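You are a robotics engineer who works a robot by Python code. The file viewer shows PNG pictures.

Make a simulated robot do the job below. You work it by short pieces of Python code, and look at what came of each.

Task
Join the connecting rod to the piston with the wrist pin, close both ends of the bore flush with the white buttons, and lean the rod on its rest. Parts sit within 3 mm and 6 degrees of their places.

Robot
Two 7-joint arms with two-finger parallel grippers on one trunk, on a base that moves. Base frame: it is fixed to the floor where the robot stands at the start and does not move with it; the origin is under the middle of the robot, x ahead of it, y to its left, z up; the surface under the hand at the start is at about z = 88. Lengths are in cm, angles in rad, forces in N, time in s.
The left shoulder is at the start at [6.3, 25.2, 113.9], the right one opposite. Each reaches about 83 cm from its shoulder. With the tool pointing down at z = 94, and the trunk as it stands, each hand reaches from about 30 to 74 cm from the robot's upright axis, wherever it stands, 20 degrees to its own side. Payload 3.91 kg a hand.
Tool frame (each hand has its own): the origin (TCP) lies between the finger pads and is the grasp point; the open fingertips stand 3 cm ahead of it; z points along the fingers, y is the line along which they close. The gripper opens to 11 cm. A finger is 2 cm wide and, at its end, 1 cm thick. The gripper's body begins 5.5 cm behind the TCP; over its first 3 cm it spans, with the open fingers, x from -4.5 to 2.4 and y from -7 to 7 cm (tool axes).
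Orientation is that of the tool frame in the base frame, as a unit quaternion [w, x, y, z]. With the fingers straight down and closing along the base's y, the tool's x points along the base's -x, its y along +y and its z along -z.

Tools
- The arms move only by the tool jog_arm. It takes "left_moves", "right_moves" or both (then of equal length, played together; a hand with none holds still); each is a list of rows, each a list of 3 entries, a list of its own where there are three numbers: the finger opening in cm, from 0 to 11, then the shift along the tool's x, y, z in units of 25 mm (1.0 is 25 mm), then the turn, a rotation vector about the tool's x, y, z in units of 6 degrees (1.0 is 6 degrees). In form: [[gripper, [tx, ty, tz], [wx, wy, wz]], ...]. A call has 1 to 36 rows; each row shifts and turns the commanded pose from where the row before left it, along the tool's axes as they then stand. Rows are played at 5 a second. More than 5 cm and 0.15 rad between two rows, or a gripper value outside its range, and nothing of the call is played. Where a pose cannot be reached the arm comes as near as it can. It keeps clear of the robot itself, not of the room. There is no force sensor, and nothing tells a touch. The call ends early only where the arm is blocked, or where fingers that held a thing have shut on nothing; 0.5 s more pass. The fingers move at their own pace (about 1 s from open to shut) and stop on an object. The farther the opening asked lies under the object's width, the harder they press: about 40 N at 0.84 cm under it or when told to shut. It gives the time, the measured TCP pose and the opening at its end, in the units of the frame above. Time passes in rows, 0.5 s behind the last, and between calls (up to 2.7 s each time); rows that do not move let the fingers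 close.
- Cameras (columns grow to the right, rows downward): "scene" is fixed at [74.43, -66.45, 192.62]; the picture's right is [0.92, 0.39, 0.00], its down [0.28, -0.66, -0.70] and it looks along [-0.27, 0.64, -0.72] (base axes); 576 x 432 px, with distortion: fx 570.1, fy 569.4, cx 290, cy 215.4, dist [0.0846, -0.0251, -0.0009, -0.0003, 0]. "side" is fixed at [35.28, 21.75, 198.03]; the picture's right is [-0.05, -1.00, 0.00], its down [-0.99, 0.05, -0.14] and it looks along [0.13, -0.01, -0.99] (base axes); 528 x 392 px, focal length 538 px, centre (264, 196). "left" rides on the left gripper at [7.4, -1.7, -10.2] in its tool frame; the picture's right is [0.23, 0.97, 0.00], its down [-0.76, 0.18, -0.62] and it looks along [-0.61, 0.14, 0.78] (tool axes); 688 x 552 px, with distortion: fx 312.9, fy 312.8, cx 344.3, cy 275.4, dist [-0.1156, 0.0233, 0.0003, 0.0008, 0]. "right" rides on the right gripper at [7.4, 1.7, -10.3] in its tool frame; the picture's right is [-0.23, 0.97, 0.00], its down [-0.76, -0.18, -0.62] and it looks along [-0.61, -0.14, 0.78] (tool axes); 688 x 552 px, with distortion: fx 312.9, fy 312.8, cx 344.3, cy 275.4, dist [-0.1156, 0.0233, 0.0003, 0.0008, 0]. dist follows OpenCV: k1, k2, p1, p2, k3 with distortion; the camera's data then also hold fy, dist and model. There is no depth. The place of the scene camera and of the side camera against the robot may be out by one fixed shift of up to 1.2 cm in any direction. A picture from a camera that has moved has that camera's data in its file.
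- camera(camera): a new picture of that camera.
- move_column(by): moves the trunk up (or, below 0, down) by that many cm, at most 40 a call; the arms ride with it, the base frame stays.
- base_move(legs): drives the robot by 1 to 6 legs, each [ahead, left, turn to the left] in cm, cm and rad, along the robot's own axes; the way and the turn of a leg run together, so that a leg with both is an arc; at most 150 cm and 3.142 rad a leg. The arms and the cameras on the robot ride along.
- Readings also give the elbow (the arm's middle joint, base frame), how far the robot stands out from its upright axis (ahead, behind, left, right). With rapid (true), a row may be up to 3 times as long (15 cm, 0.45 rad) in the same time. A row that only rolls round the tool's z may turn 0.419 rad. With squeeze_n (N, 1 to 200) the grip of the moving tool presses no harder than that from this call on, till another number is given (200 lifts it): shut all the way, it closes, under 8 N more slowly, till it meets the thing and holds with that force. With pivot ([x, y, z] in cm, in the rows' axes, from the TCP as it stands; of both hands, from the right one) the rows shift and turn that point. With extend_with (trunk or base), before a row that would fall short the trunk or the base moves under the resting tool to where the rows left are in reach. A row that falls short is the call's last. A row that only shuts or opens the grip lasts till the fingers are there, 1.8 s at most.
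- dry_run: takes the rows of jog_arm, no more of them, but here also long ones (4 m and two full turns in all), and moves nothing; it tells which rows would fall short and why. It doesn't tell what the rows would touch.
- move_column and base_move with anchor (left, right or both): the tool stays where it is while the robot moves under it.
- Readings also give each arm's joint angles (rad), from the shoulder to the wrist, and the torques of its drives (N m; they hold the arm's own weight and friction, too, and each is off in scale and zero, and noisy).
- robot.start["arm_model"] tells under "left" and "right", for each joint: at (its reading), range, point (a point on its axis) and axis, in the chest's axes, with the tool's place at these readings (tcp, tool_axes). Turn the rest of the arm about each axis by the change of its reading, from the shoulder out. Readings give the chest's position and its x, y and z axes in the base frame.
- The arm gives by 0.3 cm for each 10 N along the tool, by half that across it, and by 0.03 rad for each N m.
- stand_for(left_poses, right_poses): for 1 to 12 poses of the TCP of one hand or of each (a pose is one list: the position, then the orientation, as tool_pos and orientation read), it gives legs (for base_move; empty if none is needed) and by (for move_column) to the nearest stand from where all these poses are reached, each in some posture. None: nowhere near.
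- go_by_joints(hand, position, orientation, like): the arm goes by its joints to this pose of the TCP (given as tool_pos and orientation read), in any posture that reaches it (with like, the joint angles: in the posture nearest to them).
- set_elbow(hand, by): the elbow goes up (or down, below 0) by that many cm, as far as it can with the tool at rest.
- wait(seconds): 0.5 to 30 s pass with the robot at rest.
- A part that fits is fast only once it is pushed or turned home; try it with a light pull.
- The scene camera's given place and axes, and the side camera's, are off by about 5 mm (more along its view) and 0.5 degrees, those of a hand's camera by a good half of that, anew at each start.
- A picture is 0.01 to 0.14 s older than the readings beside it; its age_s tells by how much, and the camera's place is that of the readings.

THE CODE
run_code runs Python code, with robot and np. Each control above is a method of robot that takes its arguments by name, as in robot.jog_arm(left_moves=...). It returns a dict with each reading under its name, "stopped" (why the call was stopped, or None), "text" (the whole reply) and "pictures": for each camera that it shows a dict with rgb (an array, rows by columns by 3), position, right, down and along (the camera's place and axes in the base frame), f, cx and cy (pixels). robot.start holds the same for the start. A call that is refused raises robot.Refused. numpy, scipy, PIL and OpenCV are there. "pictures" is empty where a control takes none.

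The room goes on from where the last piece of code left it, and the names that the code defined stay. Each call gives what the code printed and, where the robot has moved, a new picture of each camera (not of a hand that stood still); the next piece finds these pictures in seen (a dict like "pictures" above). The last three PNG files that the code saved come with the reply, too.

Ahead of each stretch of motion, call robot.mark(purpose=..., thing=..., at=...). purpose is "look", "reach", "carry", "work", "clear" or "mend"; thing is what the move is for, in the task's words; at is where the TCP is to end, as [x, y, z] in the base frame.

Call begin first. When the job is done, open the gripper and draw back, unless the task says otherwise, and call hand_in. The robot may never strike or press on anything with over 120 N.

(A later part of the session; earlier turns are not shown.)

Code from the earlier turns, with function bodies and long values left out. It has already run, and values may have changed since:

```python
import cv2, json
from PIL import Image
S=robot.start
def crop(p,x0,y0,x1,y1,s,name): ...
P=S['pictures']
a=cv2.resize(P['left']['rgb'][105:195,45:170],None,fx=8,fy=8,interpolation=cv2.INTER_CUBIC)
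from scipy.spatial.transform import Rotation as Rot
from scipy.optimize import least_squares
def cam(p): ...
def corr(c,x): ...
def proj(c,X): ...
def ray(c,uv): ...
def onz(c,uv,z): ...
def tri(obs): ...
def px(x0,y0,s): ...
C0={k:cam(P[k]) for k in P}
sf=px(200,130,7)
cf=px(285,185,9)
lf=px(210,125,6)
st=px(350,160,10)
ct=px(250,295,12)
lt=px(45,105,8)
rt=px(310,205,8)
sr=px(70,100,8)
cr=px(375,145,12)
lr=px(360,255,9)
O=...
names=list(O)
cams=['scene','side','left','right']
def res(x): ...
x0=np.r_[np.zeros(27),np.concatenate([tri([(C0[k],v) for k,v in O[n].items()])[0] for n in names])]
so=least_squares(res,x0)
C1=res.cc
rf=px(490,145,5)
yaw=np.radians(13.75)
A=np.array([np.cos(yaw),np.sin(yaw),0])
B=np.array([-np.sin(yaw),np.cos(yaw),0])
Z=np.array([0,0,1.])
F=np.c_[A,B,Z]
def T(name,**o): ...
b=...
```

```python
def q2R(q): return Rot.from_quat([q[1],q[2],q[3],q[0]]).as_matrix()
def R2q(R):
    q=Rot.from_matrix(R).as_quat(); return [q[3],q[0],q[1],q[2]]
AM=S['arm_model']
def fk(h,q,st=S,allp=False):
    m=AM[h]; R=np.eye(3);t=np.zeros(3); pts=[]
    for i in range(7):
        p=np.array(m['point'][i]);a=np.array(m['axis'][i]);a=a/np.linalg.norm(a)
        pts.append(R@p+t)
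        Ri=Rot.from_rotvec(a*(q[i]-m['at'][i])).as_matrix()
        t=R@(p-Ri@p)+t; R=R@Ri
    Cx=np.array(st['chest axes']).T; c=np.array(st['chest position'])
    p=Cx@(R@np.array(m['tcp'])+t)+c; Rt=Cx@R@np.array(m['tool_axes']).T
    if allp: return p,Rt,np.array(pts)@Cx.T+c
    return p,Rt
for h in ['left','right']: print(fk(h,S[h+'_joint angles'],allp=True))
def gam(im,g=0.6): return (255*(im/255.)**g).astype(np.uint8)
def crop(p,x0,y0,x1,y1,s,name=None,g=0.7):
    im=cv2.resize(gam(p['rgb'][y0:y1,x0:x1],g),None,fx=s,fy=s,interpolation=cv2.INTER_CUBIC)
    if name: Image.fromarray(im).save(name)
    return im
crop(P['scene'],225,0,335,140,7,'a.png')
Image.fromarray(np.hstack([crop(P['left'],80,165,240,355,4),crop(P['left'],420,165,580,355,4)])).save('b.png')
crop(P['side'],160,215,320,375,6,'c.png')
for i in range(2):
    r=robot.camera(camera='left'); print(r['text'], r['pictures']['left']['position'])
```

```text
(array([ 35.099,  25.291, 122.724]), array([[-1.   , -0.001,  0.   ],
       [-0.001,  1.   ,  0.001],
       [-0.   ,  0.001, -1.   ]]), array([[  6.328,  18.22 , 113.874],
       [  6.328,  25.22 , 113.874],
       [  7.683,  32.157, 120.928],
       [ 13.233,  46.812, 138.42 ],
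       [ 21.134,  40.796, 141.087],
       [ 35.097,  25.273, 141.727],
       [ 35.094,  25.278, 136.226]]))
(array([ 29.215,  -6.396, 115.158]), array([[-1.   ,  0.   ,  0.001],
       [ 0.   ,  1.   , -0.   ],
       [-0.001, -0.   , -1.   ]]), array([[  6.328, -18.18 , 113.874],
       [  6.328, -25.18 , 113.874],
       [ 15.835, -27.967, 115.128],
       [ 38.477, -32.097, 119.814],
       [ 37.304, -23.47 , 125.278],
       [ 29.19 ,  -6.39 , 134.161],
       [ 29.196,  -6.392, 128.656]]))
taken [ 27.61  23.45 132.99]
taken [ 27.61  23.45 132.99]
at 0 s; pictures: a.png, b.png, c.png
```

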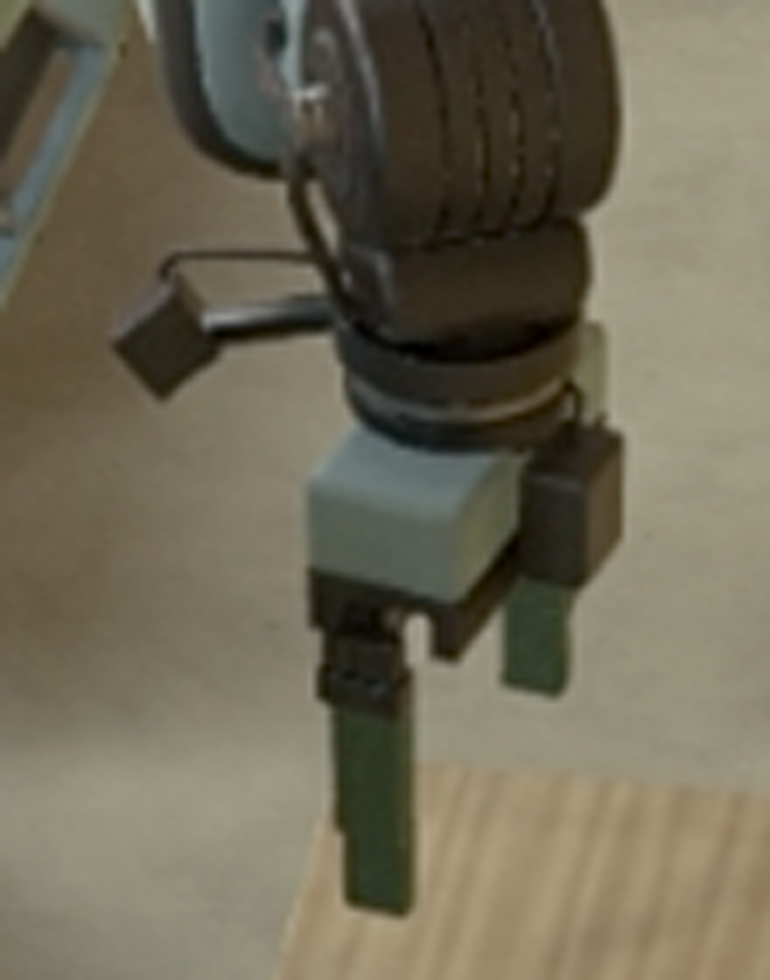

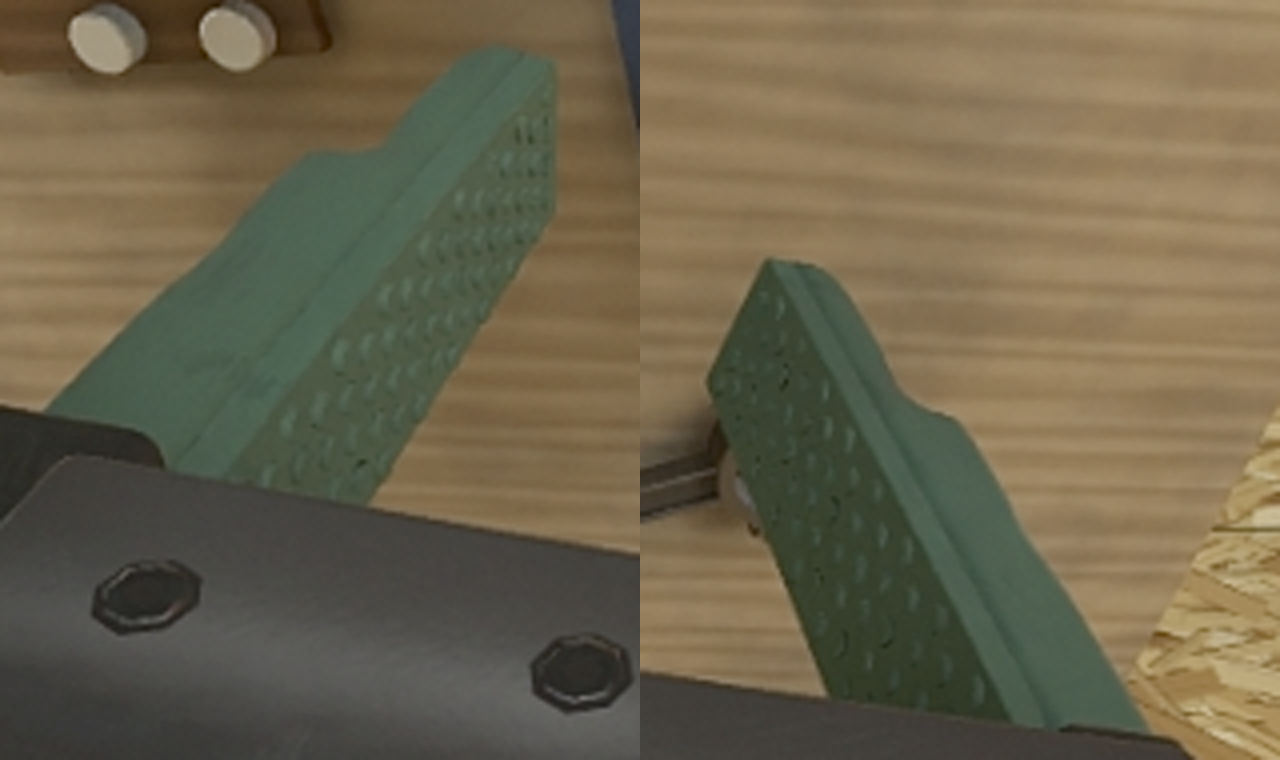

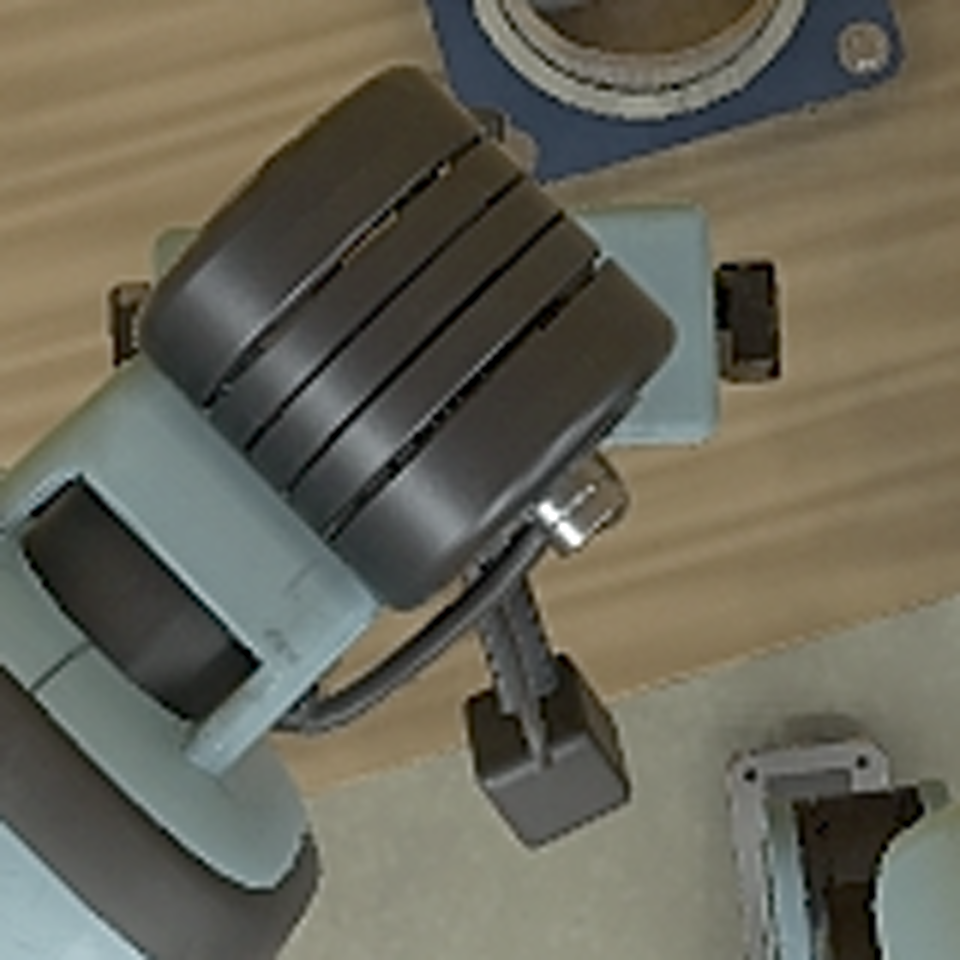

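```python
def nrm(v): v=np.array(v,float); return v/np.linalg.norm(v)
def RR(ax,deg): return Rot.from_rotvec(nrm(ax)*np.radians(deg)).as_matrix()
def frame(z,x):
    z=nrm(z);x=nrm(x-(x@z)*z);return np.c_[x,np.cross(z,x),z]
def rows_of(poses,grips):
    out=[]
    for (p0,R0),(p1,R1),g in zip(poses[:-1],poses[1:],grips):
        out.append([float(g),[float(v) for v in R0.T@(p1-p0)/2.5],[float(v) for v in Rot.from_matrix(R0.T@R1).as_rotvec()/np.radians(6)]])
    return out
def pose(r,h): return np.array(r[h+'_tool_pos'],float),q2R(r[h+'_orientation'])
for h in ['left','right']:
    p,R=pose(S,h); pts=np.array([[1,-5.5,3],[-1,-5.5,3],[1,5.5,3],[-1,5.5,3]])@R.T+p
    print(h,proj(C0[h],pts),proj(C1[h],pts))
print(px(80,165,4)(557,63),px(80,165,4)(556,212),px(420,165,4)(130,258),px(420,165,4)(66,385))
SE=np.array([65.9,40.18,89.2]);BE=np.array([57.85,52.22,89.2]);U=nrm(SE-BE)
PC=F@np.array([51.35,7.95,93.1])
def rodposes(th,camlow,lean=-12,s0=8.3):
    t=np.radians(th)
    z=-Z*np.cos(t)+U*np.sin(t); Rg=frame(z,-U if camlow else U)
    G=SE-U*s0
    d=3-((89.2-88.2)-np.sin(t))/np.cos(t)
    pg=G-z*d
    # rod frame: U (to small end), N (top face normal)
    R0=np.c_[U,np.cross(Z,U),Z]
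    U1=RR(B,lean)@(-Z); R1=np.c_[U1,np.cross(B,U1),B]
    M=R1@R0.T
    return (pg,Rg),(PC+M@(pg-SE),M@Rg)
for th in [25,35,45]:
  for cl in [True,False]:
    g,f=rodposes(th,cl)
    for sgn in [1,-1]:
        rv=Rot.from_matrix(f[1]@g[1].T).as_rotvec()
        if rv[2]*sgn<0: rv=rv-nrm(rv)*2*np.pi
        up=(g[0]+Z*15,g[1]); ab=(f[0]+Z*10,f[1])
        mids=[(up[0]+(ab[0]-up[0])*k/4,Rot.from_rotvec(rv*k/4).as_matrix()@g[1]) for k in (1,2,3)]
        ps=[pose(S,'left'),(g[0]+Z*8,g[1]),g,up]+mids+[ab,f]
        r=robot.dry_run(left_moves=rows_of(ps,[5]*20))
        print(th,cl,sgn,np.degrees(np.linalg.norm(rv)),g[0],f[0],r['text'][:600])
```

```text
left [[233.354 186.48 ]
 [232.416 224.03 ]
 [457.039 233.529]
 [440.995 264.575]] [[224.628 182.605]
 [224.219 221.009]
 [452.487 230.395]
 [436.449 262.078]]
right [[229.667 233.068]
 [245.945 264.355]
 [454.797 184.634]
 [455.927 222.689]] [[237.244 231.589]
 [252.84  262.617]
 [459.995 184.38 ]
 [460.711 221.917]]
[219.25 180.75] [219. 218.] [452.5 229.5] [436.5  261.25]
25 True 1 157.5099550124334 [60.732 47.91  91.342] [ 45.602  21.548 102.195] left hand would fall short: row 1, 2, 3, 4, 5 (row 1: joint 7 at its end (1 is at the shoulder); short by 19.2 cm and 0.489 rad; another posture of the arm reaches the last pose; with extend_with the robot looks for a place from which the rows are in reach)
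25 True -1 202.4900449875666 [60.732 47.91  91.342] [ 45.602  21.548 102.195] left hand would fall short: row 1, 2, 3, 4, 5, 6, 7 (row 1: joint 7 at its end (1 is at the shoulder); short by 19.2 cm and 0.489 rad; another posture of the arm reaches the last pose; with extend_with the robot looks for a place from which the rows are in reach)
25 False 1 157.5099550124334 [60.732 47.91  91.342] [ 45.602  21.548 102.195] every row is in reach
25 False -1 202.4900449875666 [60.732 47.91  91.342] [ 45.602  21.548 102.195] left hand would fall short: row 6, 7, 8 (row 6: joint 7 at its end (1 is at the shoulder); short by 0.7 cm and 0.087 rad; another posture of the arm reaches the last pose; with extend_with the robot looks for a place from which the rows are in reach)
35 True 1 157.5099550124334 [60.496 48.262 91.231] [ 45.543  21.42  102.61 ] left hand would fall short: row 1, 2, 3, 4, 5 (row 1: joint 7 at its end (1 is at the shoulder); short by 20.1 cm and 0.559 rad; another posture of the arm reaches the last pose; with extend_with the robot looks for a place from which the rows are in reach)
35 True -1 202.4900449875666 [60.496 48.262 91.231] [ 45.543  21.42  102.61 ] left hand would fall short: row 1, 2, 3, 4, 5, 6, 7 (row 1: joint 7 at its end (1 is at the shoulder); short by 20.1 cm and 0.559 rad; another posture of the arm reaches the last pose; with extend_with the robot looks for a place from which the rows are in reach)
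35 False 1 157.5099550124334 [60.496 48.262 91.231] [ 45.543  21.42  102.61 ] every row is in reach
35 False -1 202.4900449875666 [60.496 48.262 91.231] [ 45.543  21.42  102.61 ] left hand would fall short: row 7, 8 (row 7: joint 1, 7 at its end (1 is at the shoulder); short by 7.7 cm and 0.908 rad; another posture of the arm reaches the last pose; with extend_with the robot looks for a place from which the rows are in reach)
45 True 1 157.5099550124334 [60.27  48.6   91.028] [ 45.509  21.203 103.007] left hand would fall short: row 1, 2, 3, 4, 5 (row 1: joint 7 at its end (1 is at the shoulder); short by 20.3 cm and 0.593 rad; another posture of the arm reaches the last pose; with extend_with the robot looks for a place from which the rows are in reach)
45 True -1 202.4900449875666 [60.27  48.6   91.028] [ 45.509  21.203 103.007] left hand would fall short: row 1, 2, 3, 4, 5, 6 (row 1: joint 7 at its end (1 is at the shoulder); short by 20.3 cm and 0.593 rad; another posture of the arm reaches the last pose; with extend_with the robot looks for a place from which the rows are in reach)
45 False 1 157.5099550124334 [60.27  48.6   91.028] [ 45.509  21.203 103.007] every row is in reach
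45 False -1 202.4900449875666 [60.27  48.6   91.028] [ 45.509  21.203 103.007] left hand would fall short: row 7, 8 (row 7: joint 1, 7 at its end (1 is at the shoulder); short by 7.8 cm and 0.89 rad; another posture of the arm reaches the last pose; with extend_with the robot looks for a place from which the rows are in reach)
at 0 s; pictures: scene, side
```

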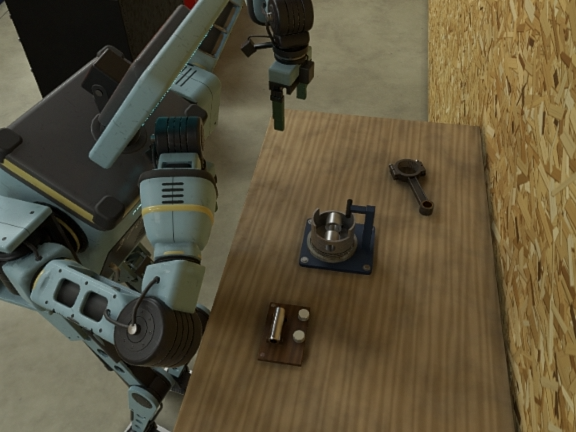

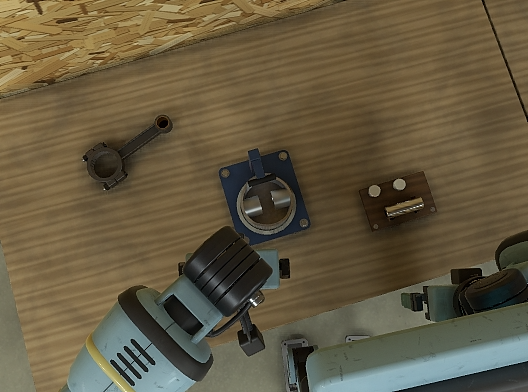

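```python
from scipy.interpolate import PchipInterpolator
from scipy.spatial.transform import Slerp
from scipy.ndimage import gaussian_filter1d
def est(r,h):
    p,R=pose(r,h); p2,R2=fk(h,r[h+'_joint angles'],r)
    return (p+p2)/2,R
CMD={h:est(S,h) for h in ['left','right']}; GR={'left':11.,'right':11.}
LOG=[S]
def path(p0,wps,v=3.5,w=0.135,blend=0.06,nmin=2):
    ws=[p0]+list(wps)
    L=[max(np.linalg.norm(b[0]-a[0])/v,Rot.from_matrix(a[1].T@b[1]).magnitude()/w,1e-4) for a,b in zip(ws[:-1],ws[1:])]
    s=np.r_[0,np.cumsum(L)];tot=s[-1];s/=tot
    N=401;u=np.linspace(0,1,N)
    Pp=np.array([np.interp(u,s,[q[0][i] for q in ws]) for i in range(3)]).T
    Q=Slerp(s,Rot.from_matrix([q[1] for q in ws]))(u).as_quat()
    for i in range(1,N):
        if Q[i]@Q[i-1]<0:Q[i]*=-1
    X=np.c_[Pp,Q]
    if len(ws)>2 and blend>0:
        E=np.r_[2*X[0]-X[:0:-1],X,2*X[-1]-X[-2::-1]]
        X=gaussian_filter1d(E,blend*N,axis=0)[N-1:2*N-1]
    n=max(nmin,int(np.ceil(tot+2)))
    sp=np.minimum(1,np.minimum(np.arange(n)+1,n-np.arange(n))/3.)
    t=np.r_[0,np.cumsum(sp)]/sp.sum()
    Y=np.array([np.interp(t,u,X[:,i]) for i in range(7)]).T
    out=[(y[:3],Rot.from_quat(y[3:]).as_matrix()) for y in Y]
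    out[0]=p0;out[-1]=ws[-1]
    return out
def report(r,h):
    p,R=pose(r,h);p2,R2=fk(h,r[h+'_joint angles'],r)
    print(h,'stopped',r['stopped'],'t',r['clock'],'w',r[h+'_gripper_width'],'chest',r['chest position'])
    print(' cmd(fix)',CMD[h][0]@F,'read-cmd',(p-CMD[h][0])@F,'fk-cmd',(p2-CMD[h][0])@F,'rot deg',np.degrees(Rot.from_matrix(R@CMD[h][1].T).as_rotvec())@F,np.degrees(Rot.from_matrix(R2@CMD[h][1].T).as_rotvec())@F)
    print(' q',r[h+'_joint angles'],'tau',r[h+'_joint torques'],'elbow',r[h+'_elbow'])
def move(h,wps,g=None,dry=False,gfrac=(0,0.7),kw={},**k):
    ps=path(CMD[h],wps,**k); n=len(ps)-1
    g=GR[h] if g is None else g
    gs=np.interp((np.arange(n)+1)/n,gfrac,[GR[h],g])
    rows=rows_of(ps,gs)
    if dry:
        r=robot.dry_run(**{h+'_moves':rows}); print(n,r['text'][:500]); return r
    r=robot.jog_arm(**{h+'_moves':rows},**kw)
    CMD[h]=ps[-1];GR[h]=g;LOG.append(r);report(r,h)
    if r['stopped']: print(r['text'])
    return r
def grip(h,g,**kw):
    r=robot.jog_arm(**{h+'_moves':[[g,[0,0,0],[0,0,0]]]},**kw);GR[h]=g;LOG.append(r);report(r,h);return r
V={}
def snap(name,camn,n=4):
    ps=[robot.camera(camera=camn)['pictures'][camn] for i in range(n)]
    p=dict(ps[-1]);p['rgb']=np.mean([q['rgb'] for q in ps],axis=0).round().astype(np.uint8)
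    p['cam']=camn;p['st']=LOG[-1];p['cmd']=dict(CMD);V[name]=p
    if camn in CMD:
        c=cam(p)
        for nm,(t,R) in [('read',pose(LOG[-1],camn)),('fk',fk(camn,LOG[-1][camn+'_joint angles'],LOG[-1])),('cmd',CMD[camn])]:
            print('  cam in tool',nm,R.T@(c['t']-t),np.degrees(Rot.from_matrix(R.T@c['R']).as_rotvec()))
    return p
for k,n in [('left','L0'),('right','R0'),('scene','C0'),('side','S0')]: snap(n,k)
g,f=rodposes(45,False,s0=8.2)
pre=(g[0]+Z*7,g[1])
move('left',[pre],g=5.5,dry=True)
robot.mark(purpose='reach',thing='connecting rod',at=list(map(float,g[0])))
r=move('left',[pre],g=5.5)
snap('L1','left')
```

```text
cam in tool read [  7.52   -1.841 -10.376] [-32.639 -25.858  73.766]
  cam in tool fk [  7.488  -1.824 -10.269] [-32.481 -25.967  73.788]
  cam in tool cmd [  7.504  -1.851 -10.319] [-32.639 -25.858  73.766]
  cam in tool read [  7.366   1.885 -10.325] [-27.336 -34.522  98.903]
  cam in tool fk [  7.463   1.842 -10.232] [-27.408 -34.499  98.768]
  cam in tool cmd [  7.408   1.873 -10.281] [-27.336 -34.522  98.903]
19 every row is in reach
left stopped None t 4.2 w 5.64 chest [4.54, 0.03, 114.77]
 cmd(fix) [70.129 32.788 98.028] read-cmd [0.021 0.029 0.062] fk-cmd [-0.055  0.145  0.059] rot deg [ 0.218 -0.196  0.327] [ 0.226 -0.178  0.229]
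 q [-0.583, 2.143, 0.511, 1.091, -0.154, 1.009, -1.552] tau [15.17, 7.25, 6.7, -3.49, 0.38, -0.05, 0.09] elbow [24.39, 52.61, 121.09]
  cam in tool read [  7.358  -1.584 -10.19 ] [-32.688 -25.708  73.8  ]
  cam in tool fk [  7.452  -1.61  -10.1  ] [-32.622 -25.726  73.724]
  cam in tool cmd [  7.411  -1.547 -10.241] [-32.441 -26.063  73.603]
at 4 s; pictures: scene, left, side
```

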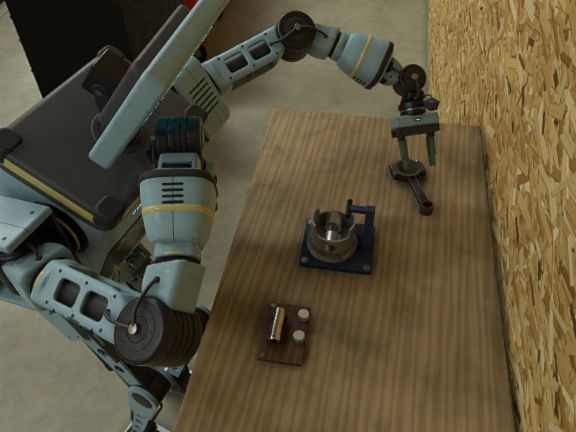

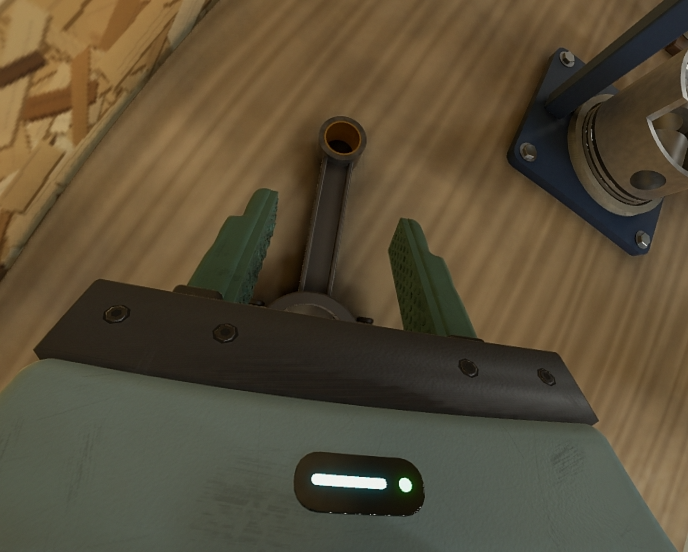

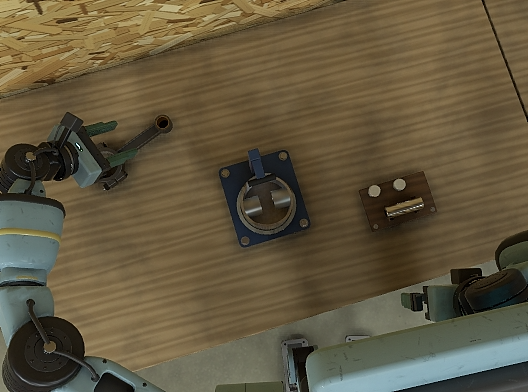

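```python
snap('S1','side');snap('C1','scene')
crop(V['L1'],235,105,435,335,5,'a.png')
crop(V['L1'],498,35,688,265,5,'b.png')
crop(V['S1'],205,135,325,255,8,'c.png')
```

```text
at 4 s; pictures: a.png, b.png, c.png
```

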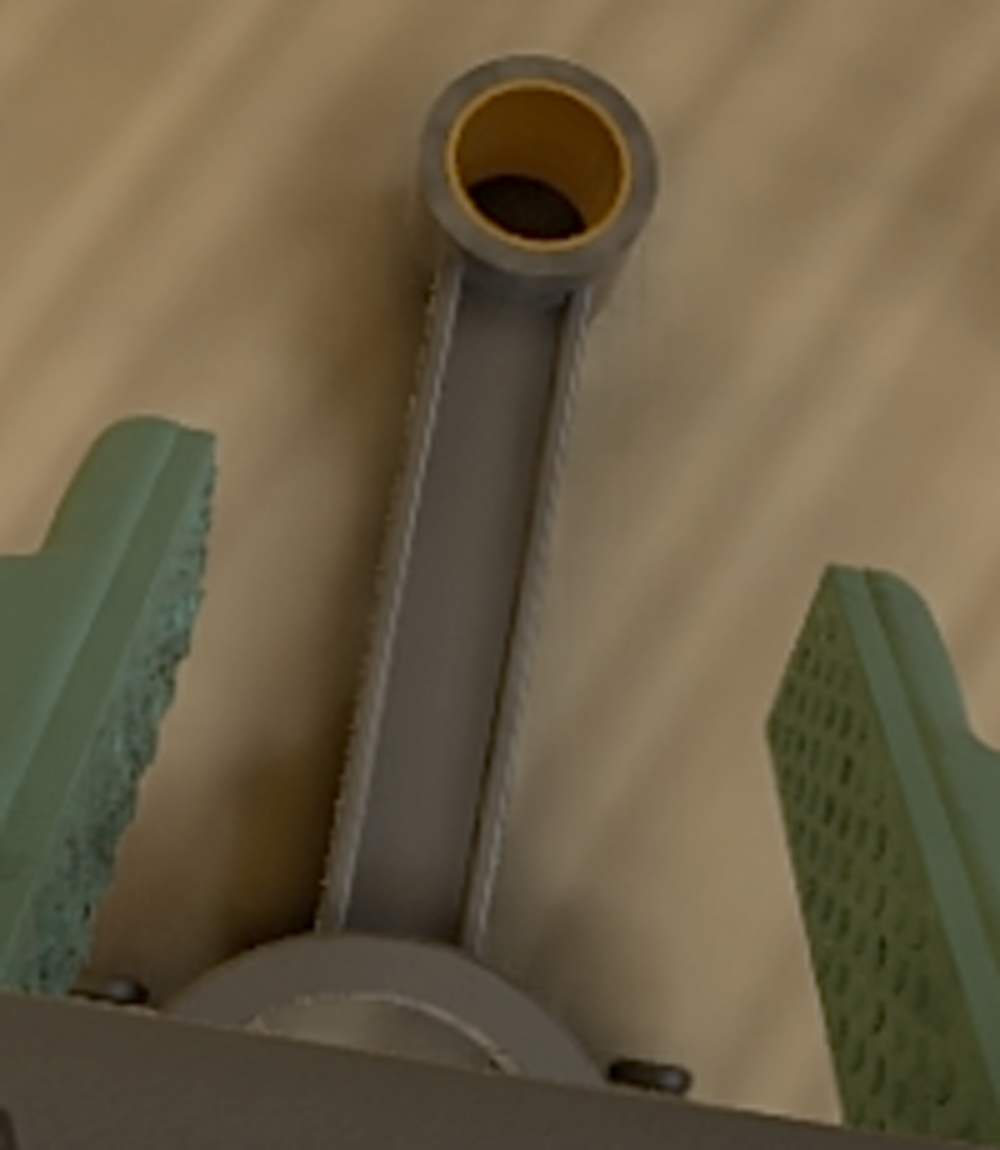

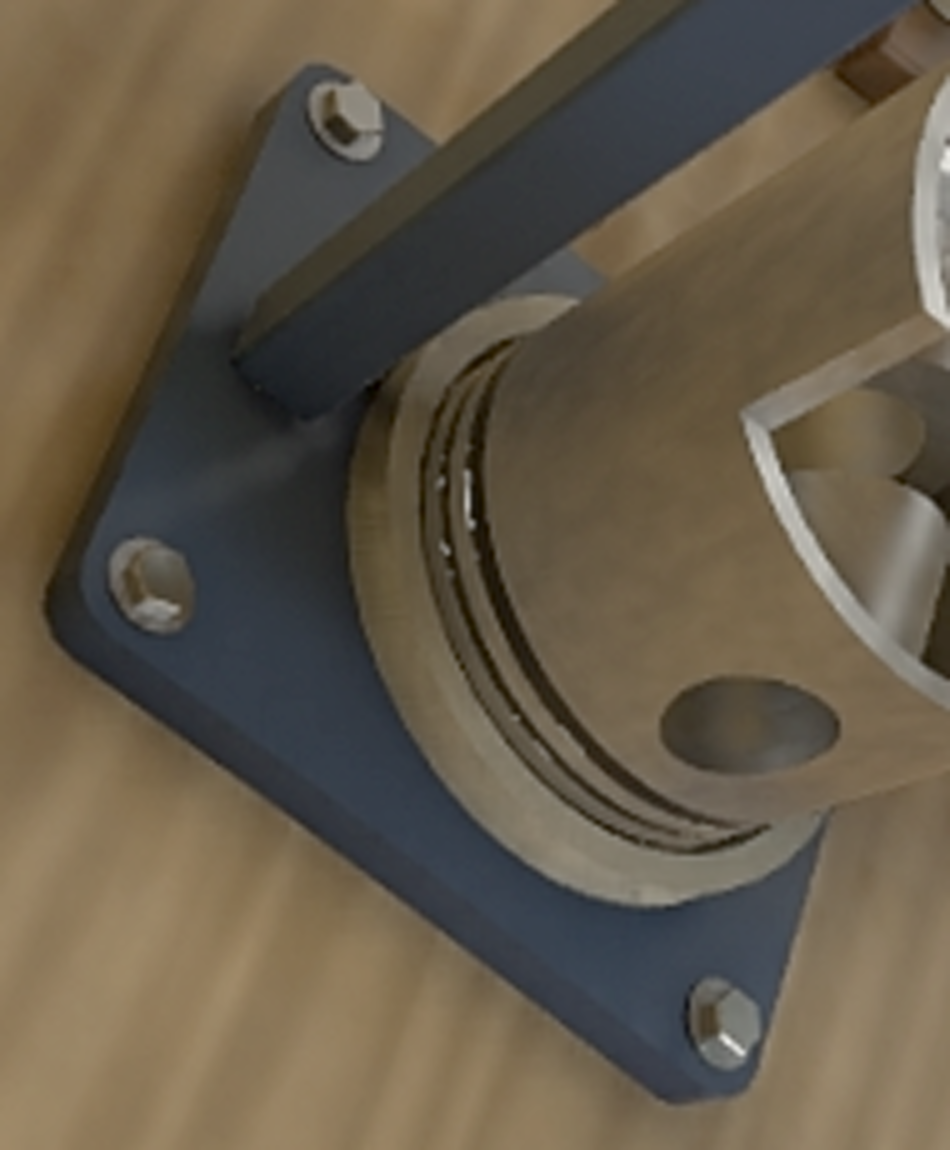

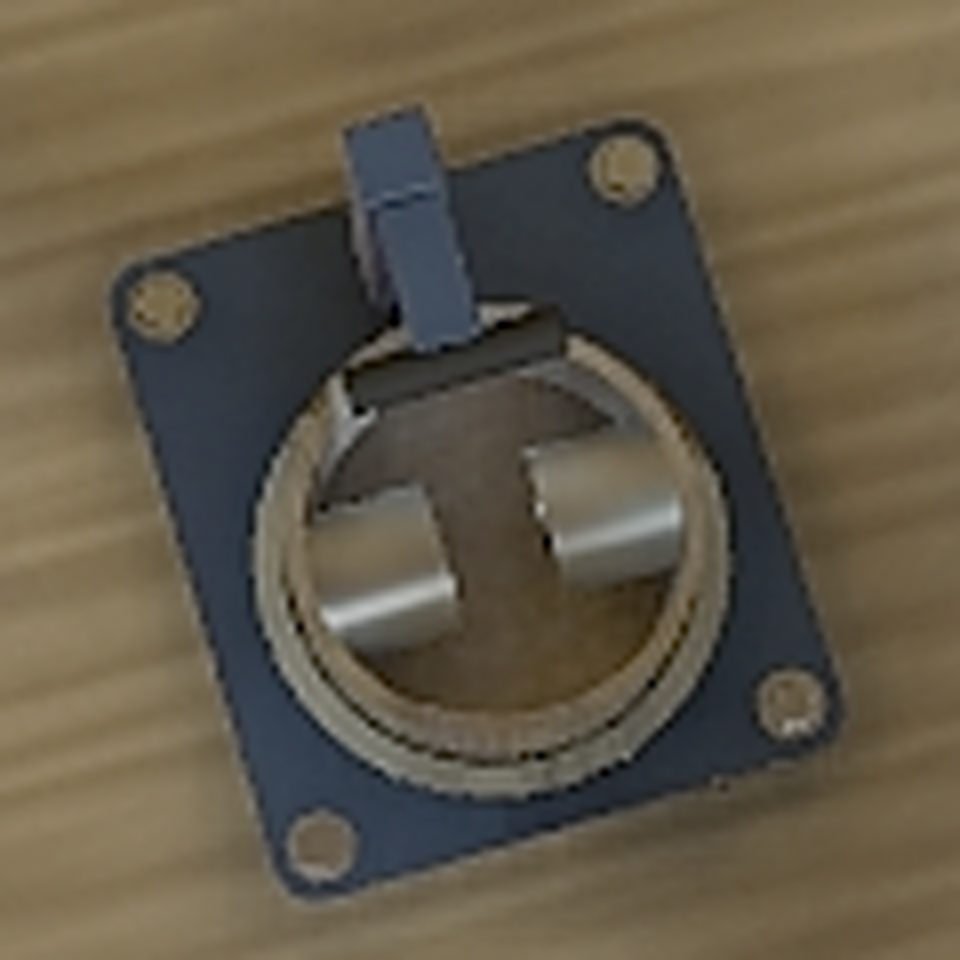

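```python
from scipy.ndimage import map_coordinates, gaussian_filter
az=np.radians(13.12);tl=np.radians(38.63)
def mount(s):
    al=np.array([-np.sin(tl)*np.cos(az),s*np.sin(tl)*np.sin(az),np.cos(tl)]);ri=np.array([s*np.sin(az),np.cos(az),0])
    return np.array([7.4,-1.72*s,-10.25]),np.c_[ri,np.cross(al,ri),al]
MT={'left':mount(1),'right':mount(-1)}
print([np.degrees(Rot.from_matrix(m[1]).as_rotvec()) for m in MT.values()])
def rv2R(v): return cv2.Rodrigues(np.array(v,float))[0]
def toolprior(n):
    p=V[n]
    if 'tp' not in p:
        h=p['cam'];c=cam(p);R3=c['R']@MT[h][1].T
        t1,R1=pose(p['st'],h);t2,R2=fk(h,p['st'][h+'_joint angles'],p['st'])
        R=Rot.from_matrix([R1,R2,R3]).mean([1,.5,1]).as_matrix();t3=c['t']-R@MT[h][0]
        p['tp']=((t1+.7*t2+t3)/2.7,R)
    return p['tp']
PR={};PV={}
def par(n,v,s):
    v=np.atleast_1d(np.array(v,float));PR[n]=(v.copy(),np.ones(len(v))*s);PV.setdefault(n,v.copy())
for k in ['scene','side']: par(k,np.zeros(6),np.r_[.3,.3,.5,[.006]*3])
for k in ['left','right']: par(k,np.zeros(6),np.r_[.2,.2,.3,[.004]*3])
par('shift',np.zeros(3),.6);par('fing',[1,0,3],[.03,.1,.05])
def tool(n,X=None):
    X=X or PV;t,R=toolprior(n);d=X.get('v'+n,np.zeros(6));return t+d[:3],rv2R(d[3:])@R
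def hcam(h,X=None):
    X=X or PV;c=dict(C0[h]);d=X[h];c['t']=MT[h][0]+MT[h][1]@d[:3];c['R']=MT[h][1]@rv2R(d[3:]);return c
def vcam(n,X=None):
    X=X or PV;k=V[n]['cam']
    if k in MT:
        t,R=tool(n,X);c=hcam(k,X);c['t']=t+R@c['t'];c['R']=R@c['R'];return c
    c=dict(C0[k]);d=X[k];c['t']=c['t']+c['R']@d[:3]+X['shift'];c['R']=c['R']@rv2R(d[3:]);return c
def Rz(d): return rv2R([0,0,np.radians(d)])
par('fix',list(F@[52.84,7.95,89.15])+[13.75,7.16,6.16],2)
par('pis',list(PC)+[13.75],2); par('pR',5.0,.3);par('bR',1.18,.2);par('rimz',2.2,.5);par('topz',4.35,.5);par('gap',1.33,.2);par('bossR',1.75,.2);par('wall',.35,.2)
def pis(X,loc): return np.atleast_2d(loc)@Rz(X['pis'][3]).T+X['pis'][:3]
PT={}
for n,(i,j) in dict(bFL=(1,1),bFR=(1,-1),bNL=(-1,1),bNR=(-1,-1)).items():
    PT[n]=lambda X,i=i,j=j:X['fix'][:3]+Rz(X['fix'][3])@[i*X['fix'][4],j*X['fix'][5],0]
OB={};FO={};EO={};CV={}
def ob(pt,view,uv,s=.4):
    OB[(pt,view)]=(np.array(uv,float),s)
def addpts():
    for pt in set(k[0] for k in OB):
        if pt not in PT:
            o=[(vcam(v),OB[(p,v)][0]) for p,v in OB if p==pt]
            par('p'+pt,tri(o)[0],50);PT[pt]=lambda X,pt=pt:X['p'+pt]
vm=dict(left='L0',right='R0',scene='C1',side='S1')
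for n,o in O.items():
    for k,v in o.items(): ob(n,vm[k],v)
s1=px(205,135,8);l1=px(498,35,5);l1r=px(235,105,5)
for n,v in dict(bFL=(163,306),bFR=(624,170),bNR=(791,704),bNL=(321,845)).items(): ob(n,'S1',s1(*v),.25)
for n,v in dict(bFL=(150,585),bFR=(345,121),bNL=(722,1024)).items(): ob(n,'L1',l1(*v))
ob('se','L1',l1r(540,164));ob('se','R0',rf(843,765))
def fo(h,w,sx,sy,uv): FO[(h,w,sx,sy)]=np.array(uv,float)
fo('left',11,1,-1,(219.25,180.5));fo('left',11,-1,-1,(219,218));fo('left',11,1,1,(452.5,229.5));fo('left',11,-1,1,(436.5,261.25))
fo('left',5.6,1,-1,l1r(216,434));fo('left',5.6,1,1,l1r(828,565));fo('left',5.6,-1,1,l1r(765,726))
def cdist(c,fn,X,th,uv):
    a=proj(c,fn(X,th));b=proj(c,fn(X,th+1e-3));t=b-a;t/=np.linalg.norm(t,axis=1)[:,None]
    return (uv-a)[:,0]*t[:,1]-(uv-a)[:,1]*t[:,0]
def resid(X,det=False):
    cs={};r={}
    def gc(v):
        if v not in cs: cs[v]=vcam(v,X)
        return cs[v]
    for (p,v),(uv,s) in OB.items(): r[(p,v)]=(proj(gc(v),PT[p](X))[0]-uv)/s
    for (h,w,sx,sy),uv in FO.items():
        f=X['fing'];r[(h,w,sx,sy)]=(proj(hcam(h,X),[sx*f[0],sy*(w/2+f[1]),f[2]])[0]-uv)/.7
    for (cn,v),(th,uv,s) in EO.items(): r[(cn,v)]=cdist(gc(v),CV[cn],X,th,uv)/s
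    if det: return r
    return np.concatenate(list(r.values())+[(X[k]-PR[k][0])/PR[k][1] for k in PR])
def solve(only=None,show=[]):
    addpts()
    for v in set(k[1] for k in list(OB)+list(EO)):
        if V[v]['cam'] in MT and 'v'+v not in PR: par('v'+v,np.zeros(6),np.r_[[.05]*3,[.0012]*3])
    ks=only or list(PR);ix=np.cumsum([0]+[len(PV[k]) for k in ks])
    def un(x):
        X=dict(PV);X.update({k:x[a:b] for k,a,b in zip(ks,ix[:-1],ix[1:])});return X
    so=least_squares(lambda x:resid(un(x)),np.concatenate([PV[k] for k in ks]),loss='soft_l1',f_scale=2,x_scale='jac',max_nfev=12)
    PV.update(un(so.x));sd=un(np.sqrt(np.diag(np.linalg.inv(so.jac.T@so.jac))))
    print('cost',round(so.cost,1),len(so.fun),'bad',{k:round(float(np.sqrt(np.mean(v**2))),1) for k,v in resid(PV,True).items() if np.sqrt(np.mean(v**2))>1.6})
    for k in show: print(' ',k,PV[k],'+-',sd[k] if k in ks else '', 'fix '+str(PV[k][:3]@F) if len(PV[k])>=3 else '')
solve(show=['left','right','fing','fix','pse','pbe','vL1','vL0'])
Image.fromarray(np.hstack([crop(V['R0'],195,220,275,300,7),crop(V['R0'],440,170,520,250,7)])).save('a.png')
```

```text
[array([-32.572, -25.853,  73.763]), array([-27.463, -34.6  ,  98.72 ])]
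cost 18.9 182 bad {('be', 'S1'): 2.1, ('se', 'L1'): 1.9}
  left [0.282 0.187 0.203 0.002 0.005 0.001] +- [0.041 0.048 0.117 0.002 0.002 0.002] fix [0.319 0.115 0.203]
  right [-0.211 -0.004 -0.245 -0.    -0.001 -0.003] +- [0.155 0.137 0.165 0.003 0.003 0.002] fix [-0.206  0.046 -0.245]
  fing [0.975 0.09  3.008] +- [0.015 0.036 0.048] fix [ 0.969 -0.145  3.008]
  fix [49.454 20.412 89.022 13.77   7.193  6.18 ] +- [0.067 0.094 0.137 0.143 0.022 0.022] fix [52.888  8.072 89.022]
  pse [65.956 40.379 90.277] +- [0.089 0.084 0.167] fix [73.663 23.545 90.277]
  pbe [57.878 52.175 90.407] +- [0.122 0.243 0.336] fix [68.621 36.923 90.407]
  vL1 [ 0.001 -0.007 -0.004 -0.    -0.001 -0.   ] +- [0.048 0.048 0.048 0.001 0.001 0.001] fix [-0.    -0.007 -0.004]
  vL0 [ 0.008  0.02   0.01   0.001 -0.     0.   ] +- [0.048 0.048 0.049 0.001 0.001 0.001] fix [0.012 0.017 0.01 ]
at 4 s; pictures: a.png
```

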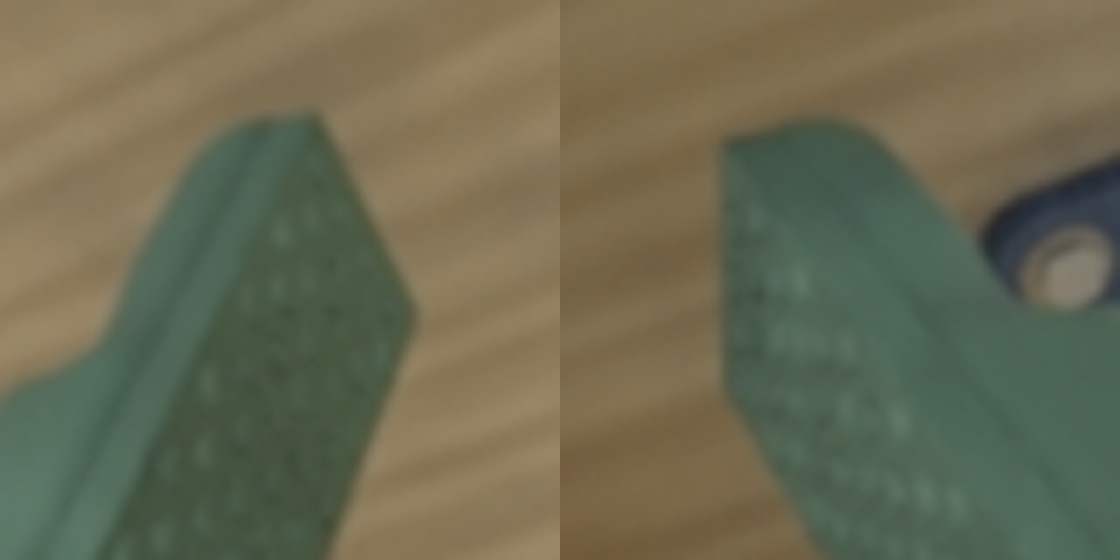

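```python
fo('right',11,1,-1,px(195,220,7)(318,112));fo('right',11,-1,-1,px(195,220,7)(418,320));fo('right',11,1,1,px(440,170,7)(160,141));fo('right',11,-1,1,px(440,170,7)(164,392))
par('rod',[65.95,40.38,90.3,-56.0],2);par('rL',14.4,.5);par('rW',2.4,.3);par('seR',[1.17,1.6],.2);par('beR',[2.7,3.57],.3)
def rodp(X,loc): return np.atleast_2d(loc)@Rz(X['rod'][3]).T+X['rod'][:3]
def circ(r,th,c=(0,0,0)): return np.c_[r*np.cos(th)+c[0],r*np.sin(th)+c[1],0*th+c[2]]
CV['seI']=lambda X,t:rodp(X,circ(X['seR'][0],t));CV['seO']=lambda X,t:rodp(X,circ(X['seR'][1],t))
CV['seIb']=lambda X,t:rodp(X,circ(X['seR'][0],t,(0,0,-X['rW'][0])));CV['seOb']=lambda X,t:rodp(X,circ(X['seR'][1],t,(0,0,-X['rW'][0])))
CV['beI']=lambda X,t:rodp(X,circ(X['beR'][0],t,(-X['rL'][0],0,0)));CV['beO']=lambda X,t:rodp(X,circ(X['beR'][1],t,(-X['rL'][0],0,0)))
def mouth(X,t,s):
    a=X['bR'][0]*np.cos(t);return pis(X,np.c_[a,s*np.sqrt(X['pR'][0]**2-a*a),X['bR'][0]*np.sin(t)])
for s,n in [(1,'L'),(-1,'R')]:
    CV['m'+n]=lambda X,t,s=s:mouth(X,t,s)
    CV['bo'+n]=lambda X,t,s=s:pis(X,np.c_[X['bossR'][0]*np.cos(t),0*t+s*X['gap'][0],X['bossR'][0]*np.sin(t)])
    CV['bi'+n]=lambda X,t,s=s:pis(X,np.c_[X['bR'][0]*np.cos(t),0*t+s*X['gap'][0],X['bR'][0]*np.sin(t)])
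for n in ['rim','top']:
    CV[n+'O']=lambda X,t,n=n:pis(X,circ(X['pR'][0],t,(0,0,X[n+'z'][0])))
    CV[n+'I']=lambda X,t,n=n:pis(X,circ(X['pR'][0]-X['wall'][0],t,(0,0,X[n+'z'][0])))
def findedge(im,a,nv,w,sig=.6,pol=0):
    im=gaussian_filter((im/255.)**.7*255,(sig,sig,0));o=np.arange(-w-.5,w+.51,.1)
    q=a[:,None,:]+o[None,:,None]*nv[:,None,:]
    val=np.stack([map_coordinates(im[...,i],[q[...,1]-.5,q[...,0]-.5],order=3,mode='nearest') for i in range(3)],-1)
    d=val[:,10:]-val[:,:-10];g=np.linalg.norm(d,axis=2) if pol==0 else pol*d.mean(2)*1.73
    i=g.argmax(1);ok=(i>0)&(i<g.shape[1]-1)
    return a+o[5:-5][i][:,None]*nv,g.max(1)*ok
def edges(cn,v,rngs=[(0,360)],w=2,step=12,s=.5,mg=4,pol=0):
    th=np.radians(np.concatenate([np.arange(a,b,step) for a,b in rngs]).astype(float));c=vcam(v)
    a=proj(c,CV[cn](PV,th));t=proj(c,CV[cn](PV,th+1e-3))-a;t/=np.linalg.norm(t,axis=1)[:,None]
    uv,g=findedge(V[v]['rgb'],a,np.c_[t[:,1],-t[:,0]],w,pol=pol);H,W=V[v]['rgb'].shape[:2]
    ok=(g>mg)&(uv[:,0]>2)&(uv[:,0]<W-2)&(uv[:,1]>2)&(uv[:,1]<H-2)
    if ok.any(): EO[(cn,v)]=(th[ok],uv[ok],s)
RNG={'rimO':[(38,142),(218,322)],'rimI':[(38,142),(218,322)],'topO':[(-38,38),(142,218)],'topI':[(-38,38),(142,218)]}
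def over(v,box,s,cns=[],name=None,extra=[],g=.7):
    im=crop(V[v],*box,s,g=g).copy();c=vcam(v);o=np.array(box[:2])
    def dots(uv,col,r):
        for u in uv:
            if np.all(np.abs(u)<3000): cv2.circle(im,tuple(int(x) for x in np.round(((u-o)*s-.5)*8)),r,col,-1,cv2.LINE_AA,3)
    for cn in cns:
        th=np.radians(np.concatenate([np.arange(a,b+.1,4) for a,b in RNG.get(cn,[(0,360)])]))
        dots(proj(c,CV[cn](PV,th)),(0,255,255),6)
    for e in extra: dots(proj(c,e),(255,255,0),6)
    for (cn,vv),(th,uv,_) in EO.items():
        if vv==v: dots(uv,(255,0,0),12)
    for (p,vv),(uv,_) in OB.items():
        if vv==v: dots([uv],(255,0,0),16);dots(proj(c,PT[p](PV)),(0,255,0),10)
    if name: Image.fromarray(im).save(name)
    return im
for k in list(OB):
    if k[0] in('se','be'): del OB[k]
for it,w in enumerate([2.5,1.3]):
    edges('seI','L1',w=w,pol=0);edges('seO','L1',[(-90,100)],w=w);edges('seIb','L1',[(-40,45)],w=w);edges('beO','L1',[(-40,45)],w=w+1,step=8)
    edges('beO','S1',[(25,50),(140,215)],w=1.3,step=8);edges('beI','S1',[(185,290)],w=1.3);edges('seI','S1',w=1,step=30);edges('seI','L0',w=1.3,step=20);edges('seI','C1',w=1,step=30);edges('seI','R0',w=1.3,step=30)
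    edges('beO','C1',[(130,220)],w=1.3);edges('seOb','C1',[(-80,30)],w=1.3,step=20)
    edges('mL','L1',w=w+1);edges('mR','C1',w=1.2,step=30,s=.8)
    edges('rimO','L1',[(44,90)],w=w,step=6);edges('rimO','L0',[(42,75),(265,320)],w=1.3,step=6);edges('rimI','L0',[(42,130),(235,320)],w=1.3,step=8);edges('topI','L0',[(146,215)],w=1.3,step=8)
    solve(show=['left','right','fing','fix','rod','rL','rW','seR','beR','pis','pR','bR','rimz','topz','wall'] if it else [])
RC=['seI','seO','seIb','beI','beO'];PCV=['mL','mR','boL','boR','rimO','rimI','topO','topI']
over('L1',(235,105,435,335),5,RC,'a.png')
Image.fromarray(np.hstack([over('L1',(548,35,688,235),5,PCV),over('L0',(220,110,350,310),5,PCV)])).save('b.png')
Image.fromarray(np.vstack([np.hstack([over('S1',(225,165,305,245),8,PCV),over('C1',(295,195,375,275),8,PCV)]),np.hstack([over('S1',(75,120,155,200),8,RC),over('C1',(375,145,455,225),8,RC)])])).save('c.png')
```

```text
cost 51.4 409 bad {}
cost 55.8 431 bad {}
  left [0.279 0.211 0.219 0.003 0.005 0.003] +- [0.032 0.045 0.117 0.002 0.002 0.002] fix [0.321 0.138 0.219]
  right [-0.266 -0.1   -0.472 -0.001 -0.002 -0.002] +- [0.04  0.056 0.115 0.003 0.002 0.002] fix [-0.283 -0.034 -0.472]
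  fing [0.974 0.077 3.   ] +- [0.013 0.036 0.046] fix [ 0.964 -0.156  3.   ]
  fix [49.385 20.419 89.014 13.625  7.192  6.183] +- [0.059 0.056 0.116 0.126 0.018 0.017] fix [52.823  8.096 89.014]
  rod [ 65.851  40.373  90.409 -56.35 ] +- [0.06  0.061 0.125 0.132] fix [73.56  23.564 90.409]
  rL [14.452] +- [0.048] 
  rW [2.385] +- [0.034] 
  seR [1.164 1.677] +- [0.008 0.013] 
  beR [2.81  3.534] +- [0.052 0.03 ] 
  pis [47.889 20.073 92.889 13.492] +- [0.063 0.051 0.114 0.469] fix [51.288  8.115 92.889]
  pR [5.001] +- [0.021] 
  bR [1.18] +- [0.009] 
  rimz [2.451] +- [0.021] 
  topz [4.471] +- [0.099] 
  wall [0.448] +- [0.024]
at 4 s; pictures: a.png, b.png, c.png
```

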